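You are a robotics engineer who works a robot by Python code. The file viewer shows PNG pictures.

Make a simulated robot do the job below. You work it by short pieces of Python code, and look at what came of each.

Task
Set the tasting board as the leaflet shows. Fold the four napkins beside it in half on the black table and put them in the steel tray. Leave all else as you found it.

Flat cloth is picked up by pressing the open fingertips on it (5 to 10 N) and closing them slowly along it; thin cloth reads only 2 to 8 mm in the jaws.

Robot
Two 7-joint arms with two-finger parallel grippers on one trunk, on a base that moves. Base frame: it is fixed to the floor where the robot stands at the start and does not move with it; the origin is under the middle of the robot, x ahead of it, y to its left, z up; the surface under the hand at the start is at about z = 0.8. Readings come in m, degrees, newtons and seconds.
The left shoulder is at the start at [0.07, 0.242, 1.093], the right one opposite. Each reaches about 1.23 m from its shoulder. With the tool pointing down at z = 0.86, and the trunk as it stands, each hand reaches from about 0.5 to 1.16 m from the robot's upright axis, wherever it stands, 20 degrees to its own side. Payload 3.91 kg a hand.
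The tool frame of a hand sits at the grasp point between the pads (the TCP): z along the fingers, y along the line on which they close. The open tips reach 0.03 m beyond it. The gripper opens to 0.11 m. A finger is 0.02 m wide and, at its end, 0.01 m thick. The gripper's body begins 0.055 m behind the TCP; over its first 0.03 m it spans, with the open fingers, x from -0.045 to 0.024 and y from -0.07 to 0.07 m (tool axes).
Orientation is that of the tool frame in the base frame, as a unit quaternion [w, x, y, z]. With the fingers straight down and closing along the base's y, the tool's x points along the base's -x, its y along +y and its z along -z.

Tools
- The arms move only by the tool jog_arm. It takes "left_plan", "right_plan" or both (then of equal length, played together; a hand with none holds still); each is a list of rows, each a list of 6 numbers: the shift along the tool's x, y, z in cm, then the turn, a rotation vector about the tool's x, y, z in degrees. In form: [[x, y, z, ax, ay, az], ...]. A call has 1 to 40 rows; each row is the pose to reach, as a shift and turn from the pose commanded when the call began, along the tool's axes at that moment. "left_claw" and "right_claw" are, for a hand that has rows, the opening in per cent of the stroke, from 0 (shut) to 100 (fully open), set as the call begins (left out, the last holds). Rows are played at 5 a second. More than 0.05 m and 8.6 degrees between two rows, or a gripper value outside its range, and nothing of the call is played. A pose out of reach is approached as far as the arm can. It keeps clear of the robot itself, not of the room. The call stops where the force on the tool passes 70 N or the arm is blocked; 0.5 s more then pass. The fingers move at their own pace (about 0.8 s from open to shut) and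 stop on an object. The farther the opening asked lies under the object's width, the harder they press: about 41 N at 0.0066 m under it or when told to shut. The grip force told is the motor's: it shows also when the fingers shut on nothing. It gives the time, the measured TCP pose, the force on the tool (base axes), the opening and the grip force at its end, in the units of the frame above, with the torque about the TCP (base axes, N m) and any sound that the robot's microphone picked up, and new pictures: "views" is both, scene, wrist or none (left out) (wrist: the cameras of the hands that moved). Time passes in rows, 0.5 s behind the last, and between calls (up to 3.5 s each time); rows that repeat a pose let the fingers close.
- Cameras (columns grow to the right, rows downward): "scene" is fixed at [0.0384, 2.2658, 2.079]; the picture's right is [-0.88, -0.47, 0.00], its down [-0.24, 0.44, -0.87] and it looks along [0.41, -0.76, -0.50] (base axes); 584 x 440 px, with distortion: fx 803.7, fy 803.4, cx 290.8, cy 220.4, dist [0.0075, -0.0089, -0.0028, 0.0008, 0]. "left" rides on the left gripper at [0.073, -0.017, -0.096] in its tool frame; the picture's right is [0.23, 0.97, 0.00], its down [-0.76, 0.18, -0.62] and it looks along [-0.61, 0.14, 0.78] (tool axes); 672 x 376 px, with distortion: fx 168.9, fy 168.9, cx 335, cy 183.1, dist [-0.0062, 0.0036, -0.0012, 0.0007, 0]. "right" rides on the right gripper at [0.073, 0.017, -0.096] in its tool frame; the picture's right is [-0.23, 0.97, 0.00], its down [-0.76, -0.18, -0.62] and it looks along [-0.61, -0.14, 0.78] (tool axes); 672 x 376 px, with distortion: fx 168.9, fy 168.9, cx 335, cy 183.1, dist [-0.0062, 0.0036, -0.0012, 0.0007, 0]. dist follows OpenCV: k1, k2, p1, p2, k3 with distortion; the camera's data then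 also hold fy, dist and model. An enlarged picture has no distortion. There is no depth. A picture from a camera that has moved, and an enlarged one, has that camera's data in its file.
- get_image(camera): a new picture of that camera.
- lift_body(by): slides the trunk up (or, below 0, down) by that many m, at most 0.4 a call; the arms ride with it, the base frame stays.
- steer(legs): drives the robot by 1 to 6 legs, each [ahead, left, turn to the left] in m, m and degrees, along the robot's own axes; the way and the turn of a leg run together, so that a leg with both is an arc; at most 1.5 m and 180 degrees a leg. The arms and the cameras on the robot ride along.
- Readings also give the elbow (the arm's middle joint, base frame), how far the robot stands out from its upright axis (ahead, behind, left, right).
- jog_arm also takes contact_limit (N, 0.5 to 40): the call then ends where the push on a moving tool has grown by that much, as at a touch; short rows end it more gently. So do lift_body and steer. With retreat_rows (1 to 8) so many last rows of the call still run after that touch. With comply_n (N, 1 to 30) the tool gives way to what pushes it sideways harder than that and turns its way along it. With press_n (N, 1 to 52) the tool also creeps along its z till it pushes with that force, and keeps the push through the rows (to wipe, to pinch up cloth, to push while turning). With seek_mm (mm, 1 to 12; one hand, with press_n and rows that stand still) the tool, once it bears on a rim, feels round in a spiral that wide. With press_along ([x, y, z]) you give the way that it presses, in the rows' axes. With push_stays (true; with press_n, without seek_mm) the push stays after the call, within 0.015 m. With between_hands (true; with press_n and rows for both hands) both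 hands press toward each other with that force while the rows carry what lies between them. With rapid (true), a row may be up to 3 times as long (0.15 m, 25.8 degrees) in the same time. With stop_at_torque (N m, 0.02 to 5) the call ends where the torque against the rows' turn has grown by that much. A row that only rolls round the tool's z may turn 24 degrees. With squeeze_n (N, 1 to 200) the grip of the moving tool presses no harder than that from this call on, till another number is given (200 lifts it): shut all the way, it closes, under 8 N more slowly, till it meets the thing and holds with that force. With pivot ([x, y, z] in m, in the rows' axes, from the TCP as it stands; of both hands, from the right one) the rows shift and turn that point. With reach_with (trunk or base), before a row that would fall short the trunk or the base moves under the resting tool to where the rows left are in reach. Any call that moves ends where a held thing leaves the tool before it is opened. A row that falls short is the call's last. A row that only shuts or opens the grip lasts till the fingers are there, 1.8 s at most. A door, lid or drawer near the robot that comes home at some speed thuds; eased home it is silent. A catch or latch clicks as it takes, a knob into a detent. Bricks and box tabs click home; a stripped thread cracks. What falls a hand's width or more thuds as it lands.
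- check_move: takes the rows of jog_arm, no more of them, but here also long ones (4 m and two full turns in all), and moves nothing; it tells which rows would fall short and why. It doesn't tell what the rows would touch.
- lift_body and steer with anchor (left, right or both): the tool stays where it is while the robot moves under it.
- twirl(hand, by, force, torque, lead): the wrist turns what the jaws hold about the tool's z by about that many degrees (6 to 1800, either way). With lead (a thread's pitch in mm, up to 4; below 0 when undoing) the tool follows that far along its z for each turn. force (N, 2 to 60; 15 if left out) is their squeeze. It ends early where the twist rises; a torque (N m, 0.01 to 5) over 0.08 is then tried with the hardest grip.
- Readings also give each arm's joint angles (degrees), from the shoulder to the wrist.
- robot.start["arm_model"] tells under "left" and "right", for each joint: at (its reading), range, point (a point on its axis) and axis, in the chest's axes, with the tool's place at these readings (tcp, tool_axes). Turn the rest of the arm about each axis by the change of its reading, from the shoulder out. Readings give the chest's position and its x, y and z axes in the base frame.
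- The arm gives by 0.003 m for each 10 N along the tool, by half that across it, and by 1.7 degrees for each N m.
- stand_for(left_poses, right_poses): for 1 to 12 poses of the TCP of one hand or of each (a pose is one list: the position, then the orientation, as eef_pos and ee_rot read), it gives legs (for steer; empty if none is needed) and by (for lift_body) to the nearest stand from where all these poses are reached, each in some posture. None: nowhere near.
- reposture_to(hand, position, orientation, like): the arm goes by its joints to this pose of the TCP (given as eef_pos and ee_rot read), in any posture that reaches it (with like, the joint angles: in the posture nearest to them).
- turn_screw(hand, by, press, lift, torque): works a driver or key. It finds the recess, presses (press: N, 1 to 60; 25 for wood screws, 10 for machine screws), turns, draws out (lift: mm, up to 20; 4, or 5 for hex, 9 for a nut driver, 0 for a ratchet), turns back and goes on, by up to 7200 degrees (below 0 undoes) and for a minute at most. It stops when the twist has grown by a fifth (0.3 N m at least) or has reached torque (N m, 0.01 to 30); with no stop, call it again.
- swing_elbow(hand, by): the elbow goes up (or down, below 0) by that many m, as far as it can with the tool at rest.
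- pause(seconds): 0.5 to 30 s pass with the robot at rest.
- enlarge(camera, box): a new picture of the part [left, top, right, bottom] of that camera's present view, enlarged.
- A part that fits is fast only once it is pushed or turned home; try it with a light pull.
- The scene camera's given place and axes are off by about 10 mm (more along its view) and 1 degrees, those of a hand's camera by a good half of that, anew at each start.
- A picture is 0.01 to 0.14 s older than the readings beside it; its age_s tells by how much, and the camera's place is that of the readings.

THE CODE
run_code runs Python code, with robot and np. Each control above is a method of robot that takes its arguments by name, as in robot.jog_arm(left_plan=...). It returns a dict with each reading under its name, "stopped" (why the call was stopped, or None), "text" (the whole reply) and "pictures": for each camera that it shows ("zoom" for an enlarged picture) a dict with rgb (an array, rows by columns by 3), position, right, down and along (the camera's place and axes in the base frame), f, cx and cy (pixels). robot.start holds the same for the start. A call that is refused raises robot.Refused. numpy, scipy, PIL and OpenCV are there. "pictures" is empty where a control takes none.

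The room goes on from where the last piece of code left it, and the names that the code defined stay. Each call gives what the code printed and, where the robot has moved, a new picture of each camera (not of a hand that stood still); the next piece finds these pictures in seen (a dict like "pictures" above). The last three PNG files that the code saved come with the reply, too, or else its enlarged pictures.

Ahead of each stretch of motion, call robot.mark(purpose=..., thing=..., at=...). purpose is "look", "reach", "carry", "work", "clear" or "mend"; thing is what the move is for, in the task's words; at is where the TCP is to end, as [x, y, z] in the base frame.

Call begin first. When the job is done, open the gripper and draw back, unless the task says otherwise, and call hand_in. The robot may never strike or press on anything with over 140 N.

Request:
begin()

```text
The code runs in /workdir/runs/start0.
clock: 0.0
left_eef_pos: [0.5331, 0.5434, 1.0461]
left_ee_rot: [0.0, 0.0, 1.0, 0.001]
left_wrist_force: [0.0, 0.0, 0.0]
left_torque: [0.0, 0.0, 0.0]
left_grip_width: 0.11
left_gripper_force: 0.0
left_joint angles: [7.8, 92.3, 9.1, 123.1, 100.8, -102.6, 34.3]
left_elbow: [0.103, 0.783, 1.126]
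right_eef_pos: [0.6356, 0.0845, 1.0335]
right_ee_rot: [-0.001, 0.0, 1.0, -0.001]
right_wrist_force: [0.0, 0.0, 0.0]
right_torque: [0.0, 0.0, 0.0]
right_grip_width: 0.11
right_gripper_force: 0.0
right_joint angles: [98.2, 22.4, -83.8, 110.1, 100.0, -95.9, 88.6]
right_elbow: [0.578, -0.415, 1.17]
trunk travel left (down, up): [-0.538, 0.402]
robot x, y, heading: [0.0015, -0.0022, 0.1]
stands out: [0.7, 0.27, 0.87, 0.48]
chest position: [0.0084, 0.0043, 1.0927]
chest axes: [[1.0, -0.0002, -0.0077], [0.0002, 1.0, -0.0039], [0.0077, 0.0039, 1.0]]
at 0 s; pictures: scene, right, left
```

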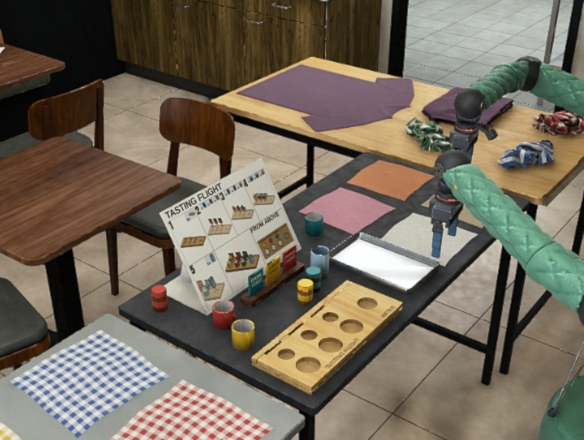

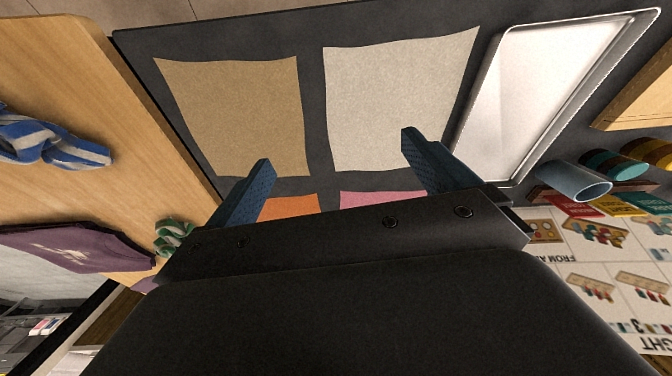

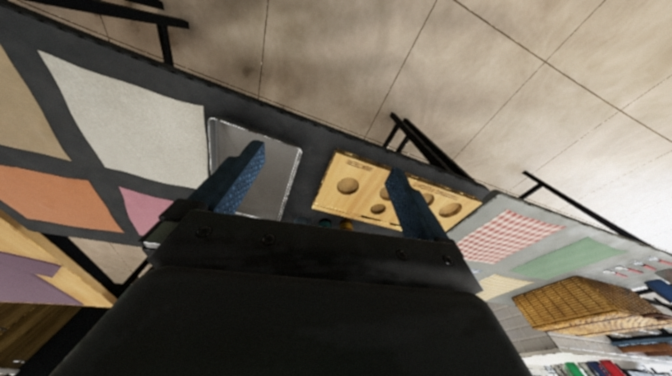

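```python
from PIL import Image
import cv2, json
def save(p,name):
    Image.fromarray(np.asarray(p['rgb']).astype(np.uint8)).save(name)
print(robot.start.keys())
for k,v in robot.start['pictures'].items():
    print(k,{a:b for a,b in v.items() if a!='rgb'})
r=robot.enlarge(camera='scene',box=[150,150,310,320]); save(r['pictures']['zoom'],'a.png'); print({a:b for a,b in r['pictures']['zoom'].items() if a!='rgb'}, r['pictures']['zoom']['rgb'].shape)
r=robot.enlarge(camera='scene',box=[140,200,340,360]); save(r['pictures']['zoom'],'b.png')
r=robot.enlarge(camera='scene',box=[240,260,420,400]); save(r['pictures']['zoom'],'c.png')
```

```text
dict_keys(['stopped', 'text', 'clock', 'left_eef_pos', 'left_ee_rot', 'left_wrist_force', 'left_torque', 'left_grip_width', 'left_gripper_force', 'left_joint angles', 'left_elbow', 'right_eef_pos', 'right_ee_rot', 'right_wrist_force', 'right_torque', 'right_grip_width', 'right_gripper_force', 'right_joint angles', 'right_elbow', 'trunk travel left (down, up)', 'robot x, y, heading', 'stands out', 'chest position', 'chest axes', 'pictures', 'arm_model'])
scene {'position': array([0.0384, 2.2658, 2.079 ]), 'right': array([-0.8808, -0.4734,  0.    ]), 'down': array([-0.2368,  0.4405, -0.866 ]), 'along': array([ 0.41  , -0.7628, -0.5001]), 'f': 803.7, 'cx': 290.8, 'cy': 220.4, 'fy': 803.4, 'dist': array([ 0.0075, -0.0089, -0.0028,  0.0008,  0.    ]), 'model': 'radial', 'age_s': 0.103}
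right {'position': array([0.5632, 0.1018, 1.1288]), 'right': array([ 0.2263,  0.974 , -0.002 ]), 'down': array([ 0.7626, -0.176 ,  0.6225]), 'along': array([ 0.6061, -0.1424, -0.7826]), 'f': 168.9, 'cx': 335.0, 'cy': 183.1, 'fy': 168.9, 'dist': array([-0.0062,  0.0036, -0.0012,  0.0007,  0.    ]), 'model': 'radial', 'age_s': 0.118}
left {'position': array([0.4618, 0.5261, 1.1409]), 'right': array([-0.2275,  0.9738,  0.0011]), 'down': array([0.7613, 0.1772, 0.6237]), 'along': array([ 0.6071,  0.1427, -0.7818]), 'f': 168.9, 'cx': 335.0, 'cy': 183.1, 'fy': 168.9, 'dist': array([-0.0062,  0.0036, -0.0012,  0.0007,  0.    ]), 'model': 'radial', 'age_s': 0.121}
{'position': array([0.0384, 2.2658, 2.079 ]), 'right': array([-0.8808, -0.4734,  0.    ]), 'down': array([-0.2368,  0.4405, -0.866 ]), 'along': array([ 0.41  , -0.7628, -0.5001]), 'f': 2091.4, 'cx': 450.3, 'cy': 183.0, 'age_s': 0.103} (443, 584, 3)
at 0 s; pictures: a.png, b.png, c.png
```

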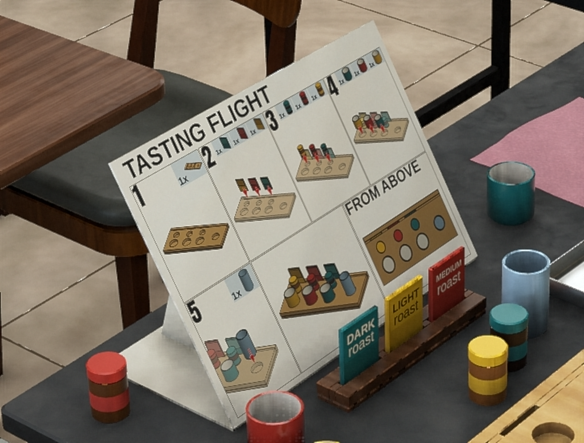

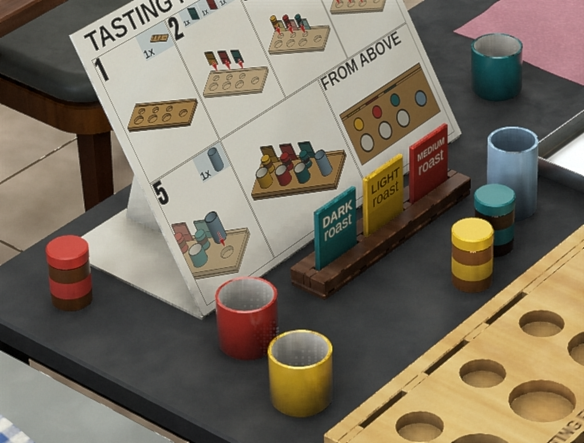

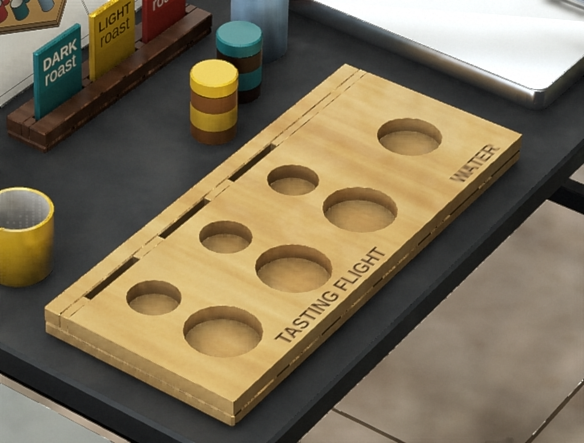

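```python
r=robot.enlarge(camera='scene',box=[190,160,280,230]); save(r['pictures']['zoom'],'a.png')
r=robot.enlarge(camera='scene',box=[215,205,305,275]); save(r['pictures']['zoom'],'b.png')
r=robot.enlarge(camera='scene',box=[165,205,255,305]); save(r['pictures']['zoom'],'c.png')
```

```text
at 0 s; pictures: a.png, b.png, c.png
```

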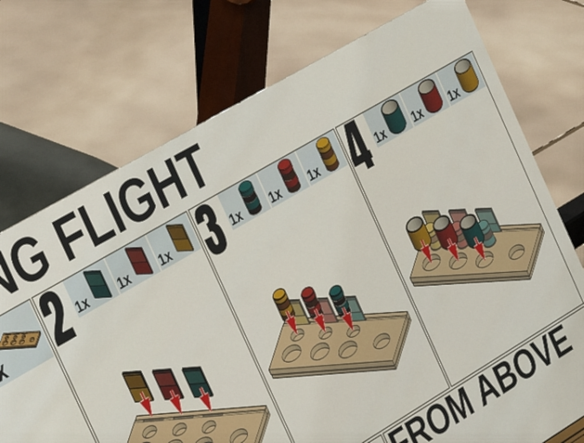

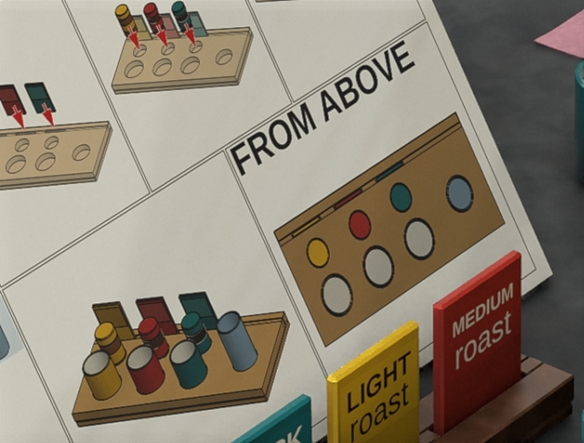

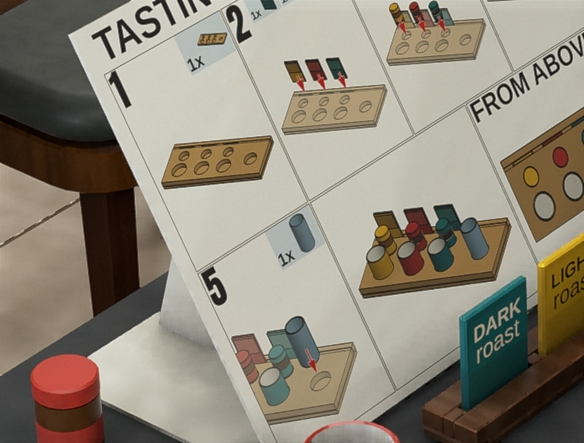

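```python
from scipy.spatial.transform import Rotation as Rot
def ray(p,u,v):
    fx=p['f']; fy=p.get('fy',fx)
    K=np.array([[fx,0,p['cx']],[0,fy,p['cy']],[0,0,1.]])
    if 'dist' in p and p['dist'] is not None:
        xy=cv2.undistortPoints(np.array([[[u,v]]],float),K,np.array(p['dist'],float))[0,0]
    else: xy=np.array([(u-p['cx'])/fx,(v-p['cy'])/fy])
    d=np.array(p['right'])*xy[0]+np.array(p['down'])*xy[1]+np.array(p['along'])
    return np.array(p['position']),d/np.linalg.norm(d)
def onz(p,u,v,z):
    o,d=ray(p,u,v); return o+d*(z-o[2])/d[2]
def proj(p,X):
    X=np.atleast_2d(np.array(X,float))-np.array(p['position'])
    c=np.stack([X@np.array(p['right']),X@np.array(p['down']),X@np.array(p['along'])],1)
    fx=p['f']; fy=p.get('fy',fx)
    K=np.array([[fx,0,p['cx']],[0,fy,p['cy']],[0,0,1.]])
    dist=np.array(p['dist'],float) if 'dist' in p else np.zeros(5)
    return cv2.projectPoints(c,np.zeros(3),np.zeros(3),K,dist)[0][:,0]
def tri(obs):
    A=np.zeros((3,3));b=np.zeros(3);R=[]
    for p,u,v in obs:
        o,d=ray(p,u,v); M=np.eye(3)-np.outer(d,d); A+=M;b+=M@o;R.append((o,M))
    X=np.linalg.solve(A,b)
    return X,[np.linalg.norm(M@(X-o)) for o,M in R]
Z={}
def zoom(cam,box,name):
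    r=robot.enlarge(camera=cam,box=box); p=r['pictures']['zoom']; Z[name]=p; save(p,name+'.png'); return p
np.set_printoptions(precision=4,suppress=True,linewidth=150)
S0=robot.start['pictures']
zoom('left',[290,120,510,260],'l0')
zoom('right',[460,0,672,230],'r0')
zoom('scene',[290,140,500,300],'s0')
print(robot.start['arm_model'])
```

```text
{'left': {'at': [7.8, 92.27, 9.05, 123.13, 100.79, -102.59, 34.32], 'range': [[-66.0, 170.0], [-23.0, 147.0], [-147.0, 147.0], [2.0, 144.0], [-164.0, 164.0], [-115.0, 115.0], [-172.0, 172.0]], 'point': [[0.0616, 0.1516, 0.0018], [0.0616, 0.2382, 0.0022], [0.0606, 0.4003, 0.0092], [0.0939, 0.7782, 0.0365], [0.2413, 0.7209, 0.0799], [0.5138, 0.5334, 0.1563], [0.5147, 0.534, 0.1013]], 'axis': [[0.0, -1.0, -0.0039], [0.9897, -0.0005, 0.1433], [0.0057, -0.999, -0.0432], [0.2971, 0.043, -0.9539], [-0.8027, 0.5522, -0.2252], [-0.5636, -0.8259, -0.0165], [-0.0154, -0.0095, 0.9998]], 'slides': [False, False, False, False, False, False, False], 'tcp': [0.5167, 0.5352, -0.0337], 'tool_axes': [[-0.9999, 0.0, -0.0154], [-0.0002, 1.0, 0.0095], [0.0154, 0.0095, -0.9998]]}, 'right': {'at': [98.16, 22.42, -83.85, 110.11, 99.98, -95.88, 88.58], 'range': [[-66.0, 170.0], [-23.0, 147.0], [-147.0, 147.0], [2.0, 144.0], [-164.0, 164.0], [-115.0, 115.0], [-172.0, 172.0]], 'point': [[0.0616, -0.1602, 0.0006], [0.0616, -0.2468, 0.0002], [0.2099, -0.3088, 0.0224], [0.5692, -0.4192, 0.0803], [0.6093, -0.2621, 0.1047], [0.617, 0.0753, 0.1417], [0.6177, 0.0756, 0.0867]], 'axis': [[0.0, -1.0, -0.0039], [0.1495, 0.0039, -0.9888], [0.914, -0.3819, 0.1367], [-0.189, -0.1029, 0.9766], [0.0227, 0.9938, 0.1091], [0.9996, -0.0243, 0.0135], [0.0136, 0.0065, -0.9999]], 'slides': [False, False, False, False, False, False, False], 'tcp': [0.6196, 0.0765, -0.0483], 'tool_axes':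 [[-0.9999, -0.0004, -0.0136], [-0.0005, 1.0, 0.0065], [0.0136, 0.0065, -0.9999]]}}
at 0 s; pictures: l0.png, r0.png, s0.png
```

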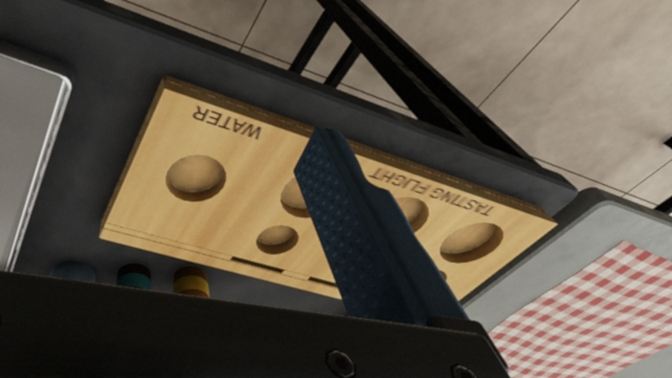

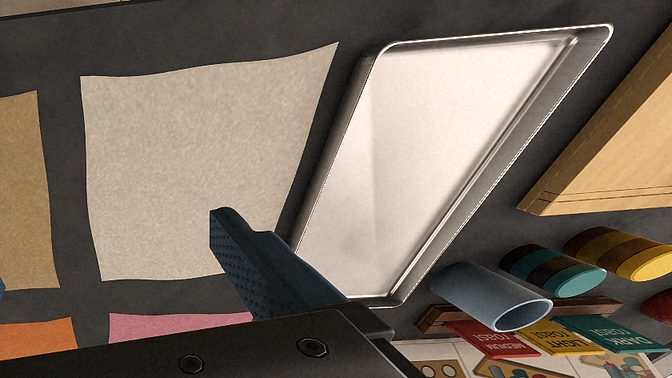

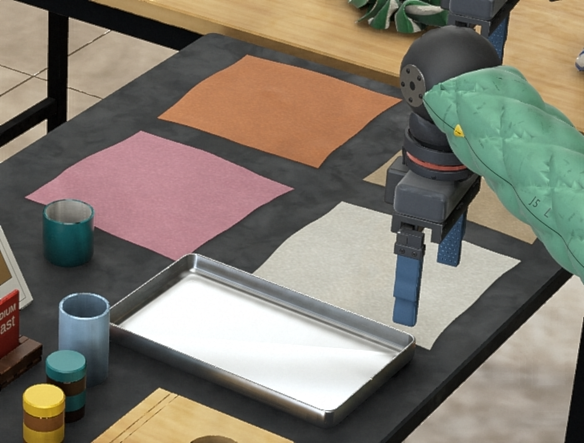

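```python
zoom('left',[20,30,320,250],'l1')
zoom('right',[130,10,500,220],'r1')
zoom('scene',[140,230,420,400],'s1')
```

```text
at 0 s; pictures: l1.png, r1.png, s1.png
```

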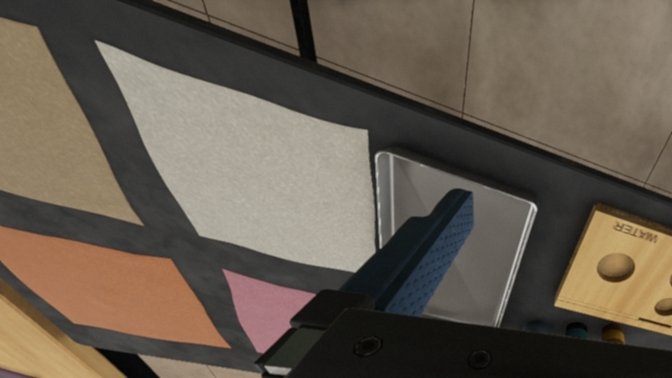

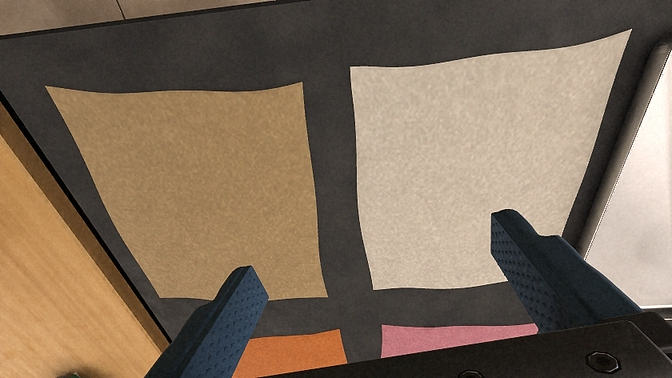

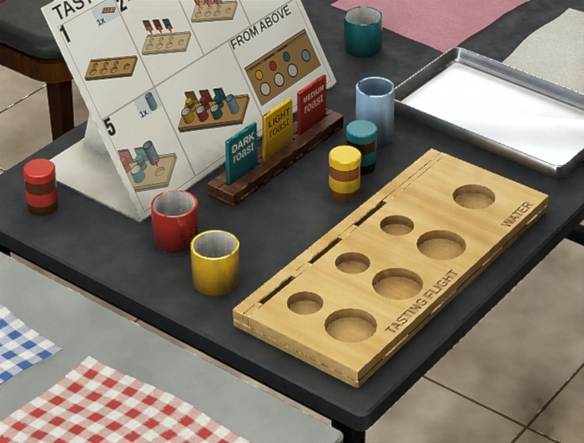

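```python
pts={
'white near-right':[('l1',95,40),('r1',350.5,67),('s0',521,261)],
'white near-left':[('l1',368,130),('r1',632,29),('s0',432,349)],
'white far-right':[('l1',198,236),('r1',373,290),('s0',343,201)],
'tan far-left':[('l1',143,224),('r1',327.5,297),('s0',362,181)],
'tan near-left':[('l1',37,27),('r1',302.5,82),('s0',533,243)],
'pink near-right':[('l1',222,268),('r1',382,325),('s0',294,189)],
'orange near-left':[('l1',171,259),('r1',339.5,329),('s0',318,168)],
'orange far-left':[('l1',230,348),('s0',158,119)],
'board far-right top':[('l0',100,237),('s1',432,149),('r0',540,214)],
'board near-right top':[('l0',165,86),('s1',548,196)],
'board near-left top':[('l0',557,224),('s1',358,372)],
}
for k,v in pts.items():
    X,e=tri([(Z[n],u,w) for n,u,w in v]); print(k,X,np.round(e,4))
    if len(v)==3 and k[0]!='b':
        X,e=tri([(Z[n],u,w) for n,u,w in v[:2]]); print('    hands',X,np.round(e,4), 'scene at that z',onz(Z[v[2][0]],v[2][1],v[2][2],X[2]))
```

```text
white near-right [0.5585 0.0817 0.7911] [0.0189 0.0017 0.0176]
    hands [0.5641 0.0858 0.8101] [0.0068 0.0068] scene at that z [0.5333 0.135  0.8101]
white near-left [0.5864 0.3095 0.7937] [0.0172 0.0022 0.0169]
    hands [0.5916 0.3066 0.8065] [0.0069 0.0069] scene at that z [0.5637 0.3466 0.8065]
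white far-right [0.7828 0.054  0.7991] [0.0176 0.004  0.0199]
    hands [0.7878 0.0528 0.8085] [0.0078 0.0078] scene at that z [0.7561 0.0982 0.8085]
tan far-left [ 0.7809 -0.0084  0.7968] [0.0167 0.0043 0.0198]
    hands [ 0.7846 -0.0085  0.8076] [0.0067 0.0067] scene at that z [0.754  0.0408 0.8076]
tan near-left [0.5586 0.0375 0.7914] [0.0189 0.0014 0.0179]
    hands [0.5645 0.0441 0.8109] [0.0068 0.0068] scene at that z [0.5327 0.0917 0.8109]
pink near-right [0.8435 0.0535 0.7992] [0.0157 0.005  0.0193]
    hands [0.8495 0.0509 0.8066] [0.0064 0.0064] scene at that z [0.8182 0.0952 0.8066]
orange near-left [ 0.8369 -0.0067  0.8009] [0.0168 0.0055 0.0197]
    hands [ 0.8443 -0.0102  0.8071] [0.0076 0.0076] scene at that z [0.8119 0.0343 0.8071]
orange far-left [1.0306 0.0099 0.8243] [0.0146 0.0146]
board far-right top [0.7888 0.5495 0.8233] [0.0142 0.0153 0.0029]
board near-right top [0.619  0.5697 0.8096] [0.013 0.013]
board near-left top [0.6797 0.988  0.8137] [0.0113 0.0113]
at 0 s; pictures: none, as the robot has not moved
```

```python
def Rq(q): return Rot.from_quat([q[1],q[2],q[3],q[0]]).as_matrix()
ST=robot.start
def pose(r,h): return np.array(r[h+'_eef_pos'],float),Rq(r[h+'_ee_rot'])
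def draw(p,X,name,col=(255,0,0),scale=1):
    im=np.ascontiguousarray(p['rgb'].astype(np.uint8)).copy()
    if scale!=1: im=cv2.resize(im,None,fx=scale,fy=scale,interpolation=cv2.INTER_CUBIC)
    for u,v in proj(p,X):
        if abs(u)<5000 and abs(v)<5000: cv2.circle(im,(int(round((u+.5)*scale-.5)),int(round((v+.5)*scale-.5))),2,col,-1)
    Image.fromarray(im).save(name)
tips=np.array([[sx*.01,sy*y,.03] for sx in(-1,1) for sy in(-1,1) for y in(.055,.065)])
for h,box in(('left',[230,120,440,220]),('right',[230,110,440,210])):
    p=zoom(h,box,h+'tip'); t,R=pose(ST,h); draw(p,t+tips@R.T,h+'tip.png',scale=2); print(proj(p,t+tips@R.T))
p=zoom('scene',[410,140,500,270],'stip')
X=np.vstack([pose(ST,h)[0]+tips@pose(ST,h)[1].T for h in('left','right')]); draw(p,X,'stip.png',scale=2); print(proj(p,X))
```

```text
[[126.0329 143.8521]
 [ 86.4707 136.1215]
 [514.3211 219.725 ]
 [545.85   225.8858]
 [125.2443  72.3587]
 [ 81.9231  63.1076]
 [546.126  162.2374]
 [579.9627 169.4632]]
[[160.6476 253.968 ]
 [129.2948 260.0285]
 [546.3709 179.4075]
 [585.6307 171.8185]
 [129.3039 197.0649]
 [ 95.6664 204.1684]
 [547.2148 108.8113]
 [590.1784  99.7384]]
[[251.9737 297.007 ]
 [256.2545 291.206 ]
 [202.7385 363.7268]
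 [198.0577 370.0698]
 [277.1314 303.3155]
 [281.3372 297.4688]
 [228.7503 370.5733]
 [224.1498 376.9687]
 [308.6336  56.2922]
 [312.0639  52.1111]
 [269.4687 104.0297]
 [265.7727 108.5347]
 [329.9494  60.7549]
 [333.3258  56.5464]
 [291.3944 108.8117]
 [287.7555 113.3473]]
at 0 s; pictures: lefttip.png, righttip.png, stip.png
```

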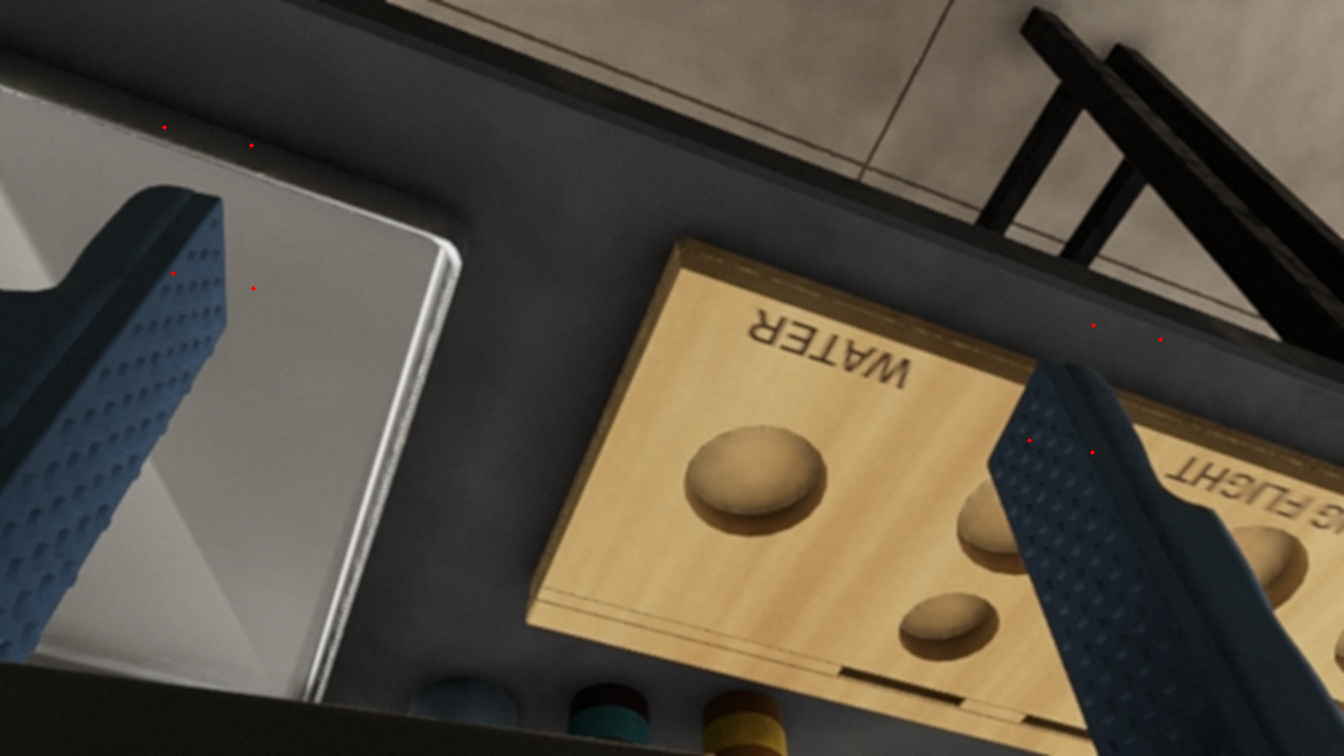

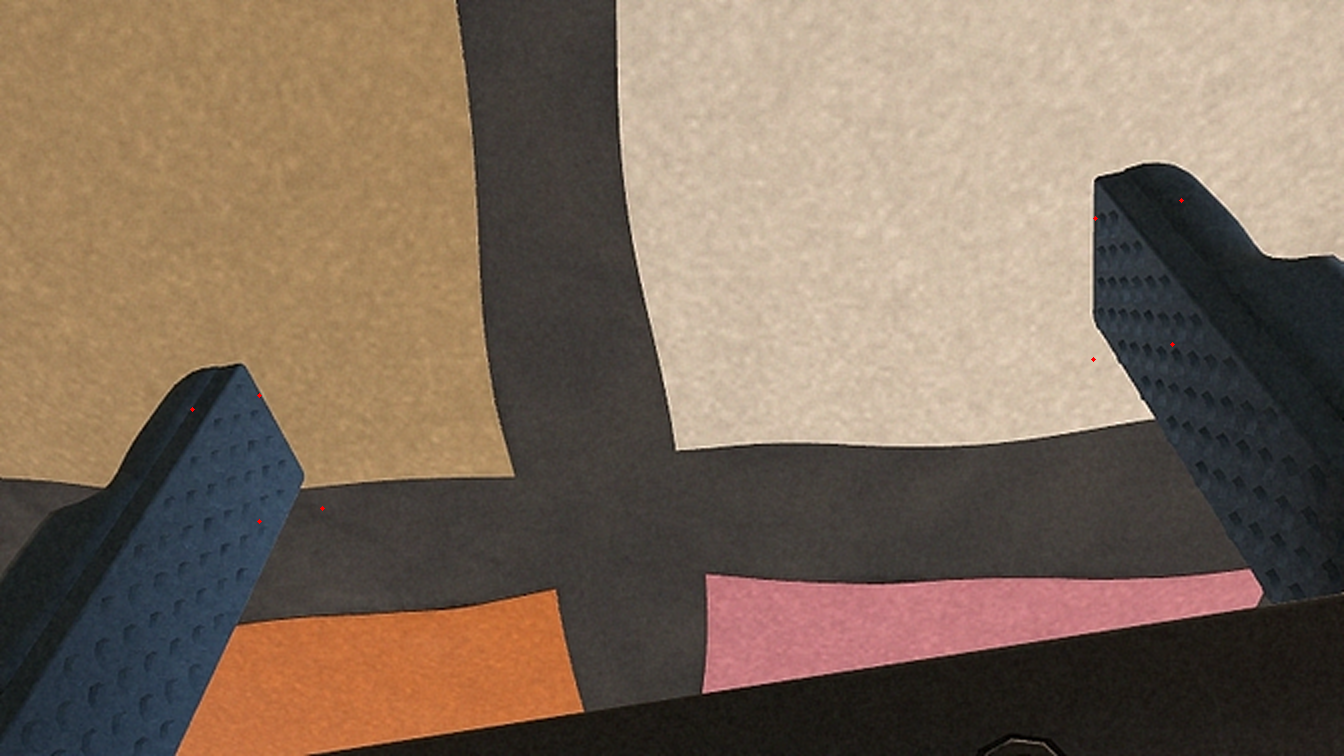

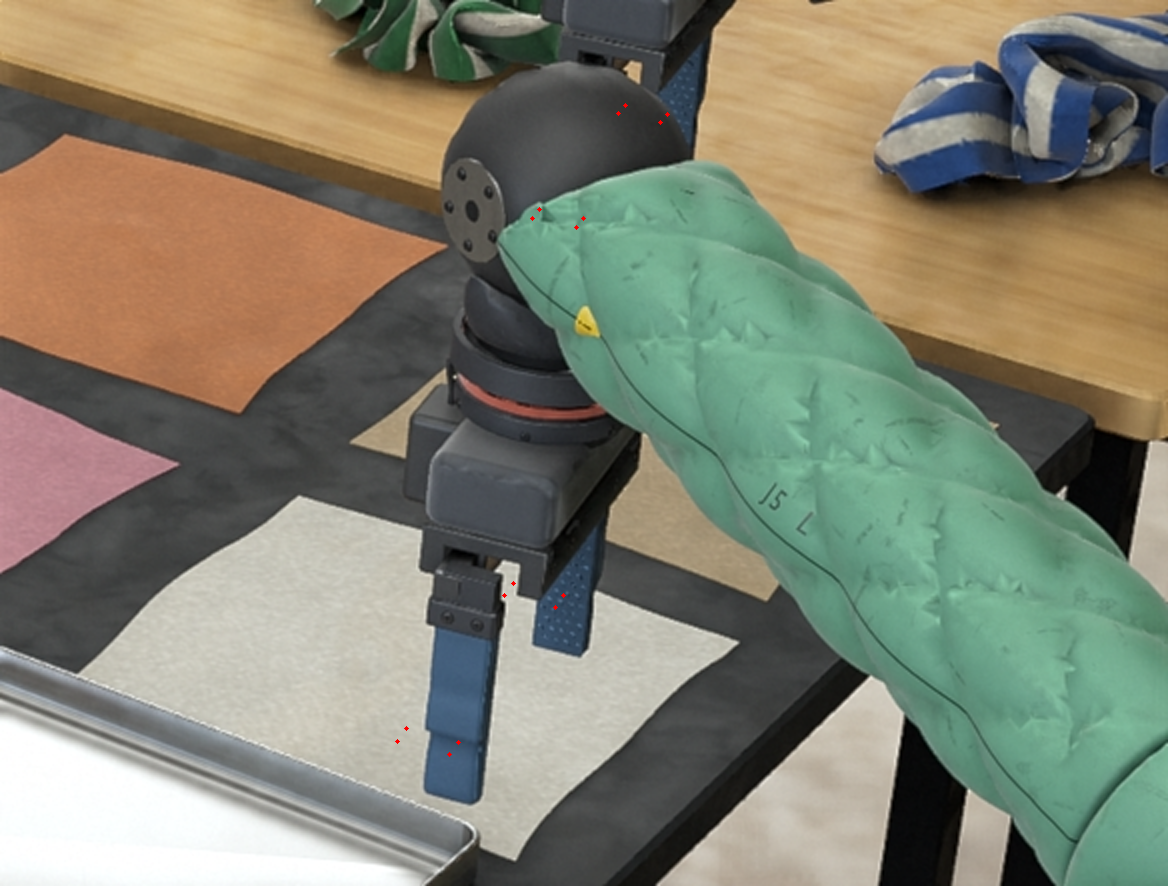

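```python
from scipy.optimize import least_squares
CAL={'scene':np.zeros(6),'left':np.zeros(6),'right':np.zeros(6)}
CAMOF={'l0':'left','l1':'left','r0':'right','r1':'right','s0':'scene','s1':'scene','lefttip':'left','righttip':'right','stip':'scene'}
for k,c in CAMOF.items(): Z[k]['cam']=c
def zoom(cam,box,name,scale=1):
    r=robot.enlarge(camera=cam,box=[int(b) for b in box]); p=r['pictures']['zoom']; p['cam']=cam; Z[name]=p
    im=p['rgb'].astype(np.uint8)
    if scale!=1: im=cv2.resize(im,None,fx=scale,fy=scale,interpolation=cv2.INTER_CUBIC)
    Image.fromarray(im).save(name+'.png'); return p
def cor(p,cal=None):
    d=(cal or CAL)[p['cam']]
    R=np.stack([p['right'],p['down'],p['along']],1).astype(float)
    U,_,Vt=np.linalg.svd(R); R=U@Vt
    R2=R@Rot.from_rotvec(d[:3]).as_matrix()
    q=dict(p); q['position']=np.array(p['position'])+R@d[3:]; q['right'],q['down'],q['along']=R2.T
    return q
def h2(x,y,s=2): return ((x+.5)/s-.5,(y+.5)/s-.5)
FIX=[] # (pic, X world, u, v, sigma)
for h,n,L in(('left','lefttip',[(221,197),(227,325),(1041,364),(988,464)]),('right','righttip',[(242,364),(305,476),(1095,179),(1094,321)])):
    t,R=pose(ST,h)
    for T,uv in zip([(.01,-.055,.03),(-.01,-.055,.03),(.01,.055,.03),(-.01,.055,.03)],L):
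        FIX.append((n,t+R@np.array(T),*h2(*uv),1.5))
t,R=pose(ST,'left')
FIX.append(('stip',t+R@np.array([-.01,-.055,.03]),*h2(533,646),2.))
FIX.append(('stip',t+R@np.array([.01,-.055,.03]),*h2(582,657),2.))
OBS={k:list(v) for k,v in pts.items()}
OBS['white far-right']+= [('righttip',*h2(676,451)),('stip',*h2(299,495))]
OBS['tan far-left']+= [('righttip',*h2(514,476)),('stip',*h2(350,443))]
OBS['pink near-right']+= [('righttip',*h2(706,574)),('stip',*h2(179,464))]
OBS['orange near-left']+= [('righttip',*h2(556,589)),('stip',*h2(241,413))]
OBS['white near-right']+= [('stip',*h2(740,642))]
OBS['white near-left']+= [('stip',*h2(516,861))]
OBS['tan near-left']+= [('stip',*h2(768,601))]
OBS['tan near-right']=[('r1',45,85),('stip',*h2(1000,426))]
OBS['board far-right top']=[('lefttip',*h2(527,622)),('s1',432,149),('r0',540,214)]
OBS['board near-right top']=[('lefttip',*h2(682,268)),('s1',548,196)]
OBS['water hole']=[('lefttip',*h2(756,481)),('s1',474,196)]
OBS['jar3 hole']=[('lefttip',*h2(949,627)),('s1',397,225)]
PLANES={'table':[k for k in OBS if k.split()[0] in('white','tan','pink','orange')],'board':[k for k in OBS if k.split()[0] in('board','water','jar3')]}
def BA(verbose=True,sig=1.2):
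    names=list(OBS); cams=['scene','left','right']; pl=list(PLANES)
    X0=[tri([(cor(Z[o[0]]),o[1],o[2]) for o in OBS[k]])[0] for k in names]
    x0=np.concatenate([CAL[c] for c in cams]+X0+[[np.mean([X0[names.index(k)][2] for k in PLANES[q]]) for q in pl]])
    def res(x,det=False):
        cal={c:x[6*i:6*i+6] for i,c in enumerate(cams)}; P=x[18:18+3*len(names)].reshape(-1,3); zs=x[18+3*len(names):]
        C={}; out=[]; D=[]
        def g(n):
            if n not in C: C[n]=cor(Z[n],cal)
            return C[n]
        for n,X,u,v,s in FIX:
            e=proj(g(n),X)[0]-(u,v); out+=list(e/s); D.append(('fix',n,e))
        for k,X in zip(names,P):
            for o in OBS[k]:
                e=proj(g(o[0]),X)[0]-(o[1],o[2]); out+=list(e/(o[3] if len(o)>3 else sig)); D.append((k,o[0],e))
        for q,z in zip(pl,zs):
            for k in PLANES[q]: out.append((P[names.index(k)][2]-z)/.0007)
        out+=list(cal['scene'][:3]/.017)+list(cal['scene'][3:]/[.01,.01,.02])
        for c in cams[1:]: out+=list(cal[c][:3]/.011)+list(cal[c][3:]/[.006,.006,.008])
        return (D,cal,P,zs) if det else np.array(out)
    s=least_squares(res,x0,loss='soft_l1',x_scale=.01)
    D,cal,P,zs=res(s.x,True)
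    cov=np.linalg.pinv(s.jac.T@s.jac); sd=np.sqrt(np.diag(cov))
    CAL.update({c:cal[c].copy() for c in cams})
    global PT; PT=dict(zip(names,P))
    if verbose:
        for i,c in enumerate(cams): print(c,np.degrees(cal[c][:3]).round(2),(cal[c][3:]*1000).round(1),'sd',np.degrees(sd[6*i:6*i+3]).round(2),(sd[6*i+3:6*i+6]*1000).round(1))
        print(dict(zip(pl,zs.round(4))),sd[-len(pl):])
        for k,X in PT.items(): print(k,X)
        print('big',[(a,b,e.round(1)) for a,b,e in D if np.linalg.norm(e)>2.5],'rms',np.sqrt(np.mean([e@e for a,b,e in D])))
BA()
```

```text
scene [ 0.37 -0.4  -0.15] [ 6.2 -3.8  9.7] sd [0.13 0.2  0.2 ] [ 7.   5.2 13.4]
left [0.38 0.32 0.44] [ 4.2 -3.4 -4.5] sd [0.24 0.13 0.15] [0.4 0.8 0.6]
right [-0.11 -0.21  0.02] [1.7 3.8 3. ] sd [0.38 0.22 0.17] [0.7 1.  0.5]
{'table': np.float64(0.7997), 'board': np.float64(0.8265)} [0.0015 0.0019]
white near-right [0.5628 0.083  0.7997]
white near-left [0.5914 0.3077 0.7996]
white far-right [0.7899 0.0495 0.8   ]
tan far-left [ 0.7874 -0.0125  0.7995]
tan near-left [0.563  0.0397 0.7997]
pink near-right [0.852  0.0479 0.7996]
orange near-left [ 0.8458 -0.0139  0.7999]
orange far-left [ 1.0729 -0.0419  0.7997]
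board far-right top [0.7943 0.5474 0.8266]
board near-right top [0.6184 0.5728 0.8264]
board near-left top [0.6786 0.9858 0.8264]
tan near-right [ 0.5136 -0.1806  0.7998]
water hole [0.7001 0.6207 0.8265]
jar3 hole [0.7596 0.7228 0.8265]
big [('fix', 'lefttip', array([ 0.5, -2.9])), ('fix', 'lefttip', array([-1.7,  2. ]))] rms 1.0047802378232786
at 0 s; pictures: none, as the robot has not moved
```

```python
zoom('scene',[232,238,330,312],'sc',2)
zoom('scene',[245,315,355,398],'sb1',2)
zoom('scene',[300,275,410,358],'sb2',2)
```

```text
at 0 s; pictures: sc.png, sb1.png, sb2.png
```

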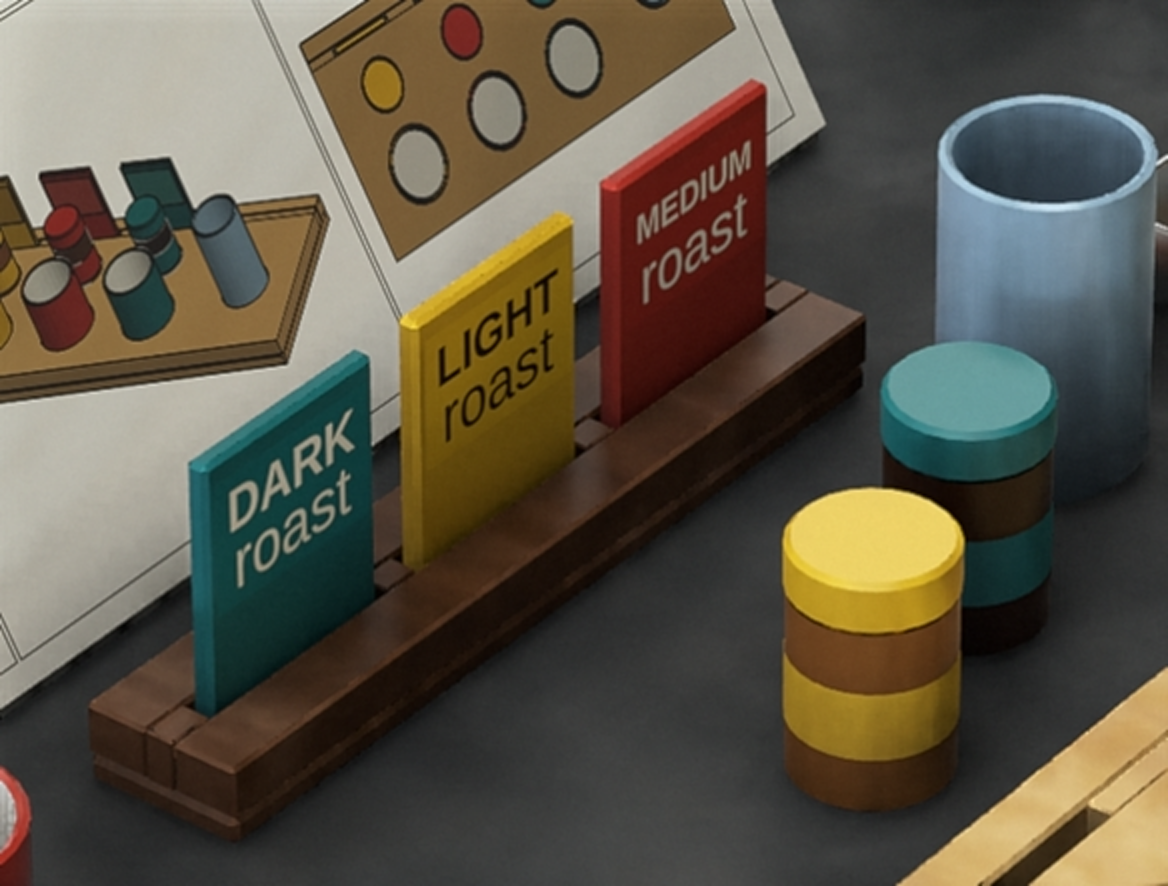

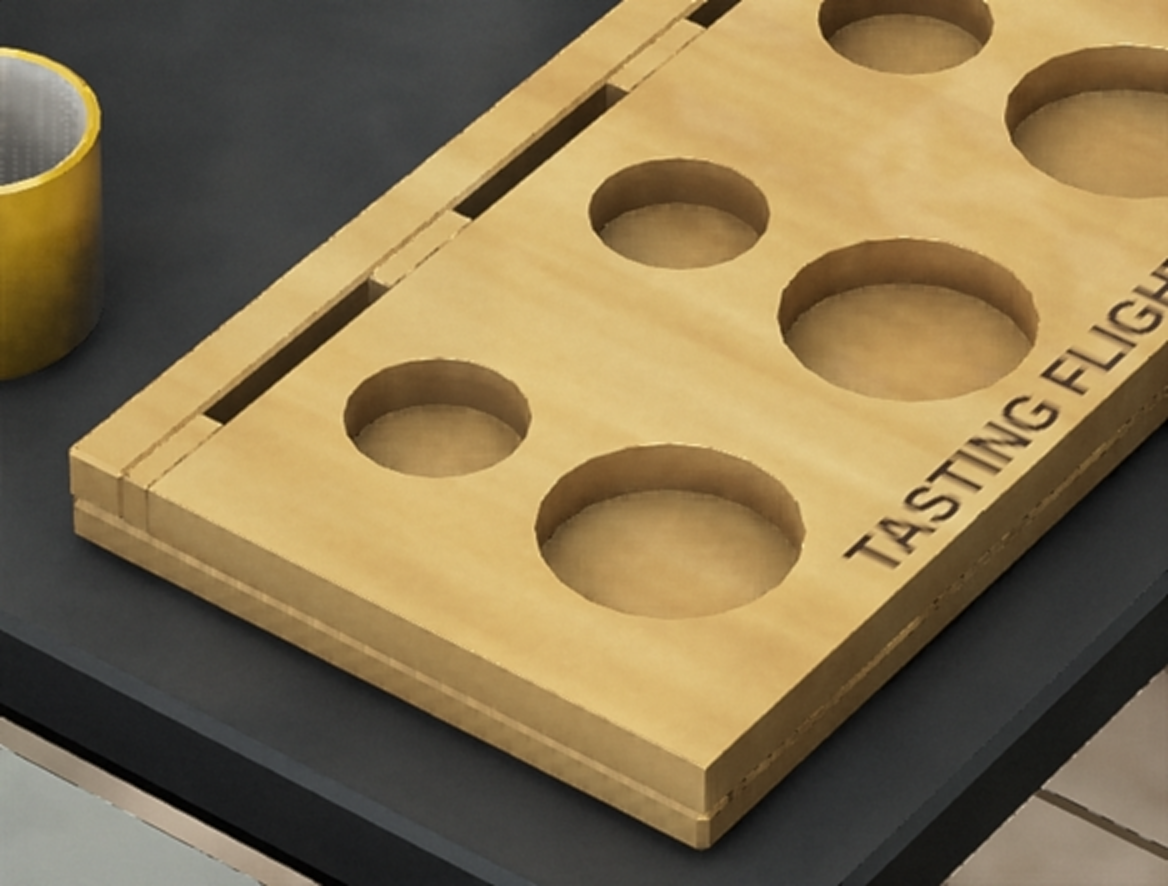

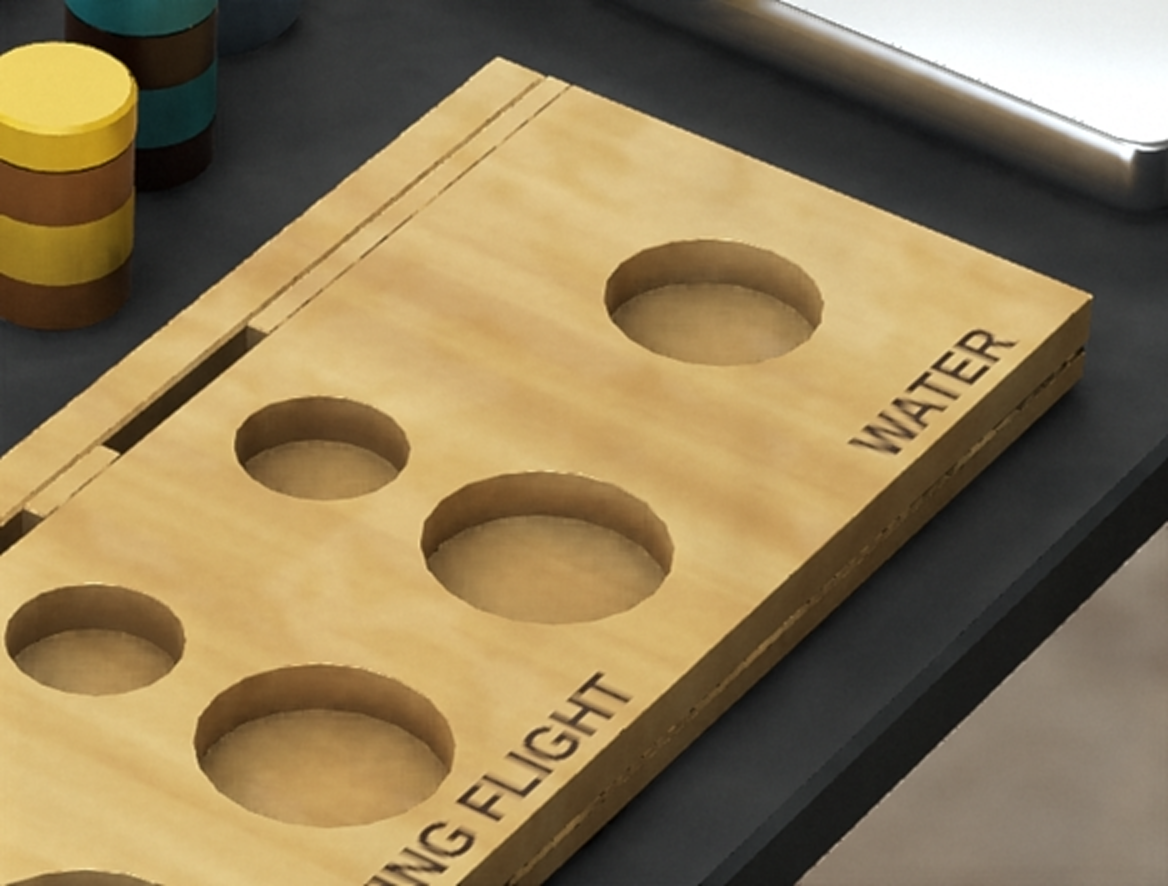

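```python
def P(n,x,y,z,s=2): return onz(cor(Z[n]),*h2(x,y,s),z)
def above(n,x,y,base,s=2):
    o,d=ray(cor(Z[n]),*h2(x,y,s)); t=(base[:2]-o[:2])@d[:2]/(d[:2]@d[:2]); return o+t*d
zb=.8265
print('board corner bottom',P('sb1',704,850,.8), above('sb1',707,769,P('sb1',704,850,.8)))
for k,(n,x,y) in dict(nl=('sb1',707,769),fl=('sb1',70,450),fr=('sb2',499,57),nr=('sb2',1093,297)).items(): print(k,P(n,x,y,zb))
def circ(n,l,r,t,b,z):
    c=P(n,(l+r)/2,(t+b)/2,z); return c,np.linalg.norm(P(n,l,(t+b)/2,z)-P(n,r,(t+b)/2,z))
for k,a in dict(j1=('sb1',343,532,357,477),j2=('sb1',588,770,157,269),j3=('sb2',234,411,395,500),c1=('sb1',534,806,443,619),c2=('sb1',777,1040,238,401),c3=('sb2',420,675,470,623),w=('sb2',604,825,238,366)).items(): print(k,circ(*a,zb))
sl={'s1':('sb1',[(200,413),(222,424),(390,288),(369,278)]),'s2':('sb1',[(451,210),(472,220),(628,92),(608,84)]),'s3':('sb2',[(100,445),(121,454),(268,334),(248,325)])}
for k,(n,L) in sl.items():
    Q=np.array([P(n,*a,zb) for a in L]); print(k,Q.mean(0),np.linalg.norm(Q[1]-Q[0]),np.linalg.norm(Q[2]-Q[1]))
b=P('sc',240,840,.8); print('holder',b,above('sc',238,772,b))
zh=above('sc',238,772,b)[2]
print([P('sc',*a,zh) for a in[(238,772),(90,704),(866,315)]])
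for k,(bl,tl,br,tr) in dict(teal=((214,715),(208,470),(375,597),(368,355)),yel=((421,570),(418,323),(575,458),(573,218)),red=((619,428),(617,187),(766,320),(765,85))).items():
    a=P('sc',*bl,zh); c=P('sc',*br,zh); print(k,a,c,above('sc',*tl,a),above('sc',*tr,c),np.linalg.norm(a-c))
zoom('scene',[140,275,265,360],'scup',2)
zoom('scene',[290,200,370,290],'scup2',2)
```

```text
board corner bottom [0.6806 0.9826 0.8   ] [0.6803 0.9824 0.8232]
nl [0.6786 0.9858 0.8265]
fl [0.8558 0.9596 0.8265]
fr [0.7954 0.5462 0.8265]
nr [0.6184 0.5726 0.8265]
j1 (array([0.7879, 0.9092, 0.8265]), np.float64(0.04335110375374473))
j2 (array([0.7743, 0.8156, 0.8265]), np.float64(0.04314400244510433))
j3 (array([0.7604, 0.7218, 0.8265]), np.float64(0.043319590404385905))
c1 (array([0.7224, 0.9193, 0.8265]), np.float64(0.061269871534611844))
c2 (array([0.7087, 0.8256, 0.8265]), np.float64(0.06126480546806047))
c3 (array([0.6952, 0.7316, 0.8265]), np.float64(0.06137035355345937))
w (array([0.701 , 0.62  , 0.8265]), np.float64(0.05545090429870358))
s1 [0.8284 0.9036 0.8265] 0.006496654353406366 0.06257448387325437
s2 [0.8145 0.8101 0.8265] 0.006292633897159794 0.0625540746181919
s3 [0.8009 0.7164 0.8265] 0.0062588496668653385 0.06258987554639811
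holder [0.9781 0.7553 0.8   ] [0.9781 0.7553 0.8188]
[array([0.9781, 0.7553, 0.8188]), array([1.0214, 0.7487, 0.8188]), array([0.9426, 0.5196, 0.8188])]
teal [0.9944 0.7389 0.8188] [0.9862 0.6806 0.8188] [0.994  0.7387 0.8855] [0.9865 0.6808 0.8855] 0.05887501960514058
yel [0.9824 0.6659 0.8188] [0.9739 0.6079 0.8188] [0.982  0.6657 0.887 ] [0.9739 0.6078 0.8859] 0.05866944825879924
red [0.971  0.5916 0.8188] [0.9628 0.5332 0.8188] [0.9711 0.5917 0.8864] [0.9631 0.5334 0.8855] 0.0590162006539299
at 0 s; pictures: scup.png, scup2.png
```

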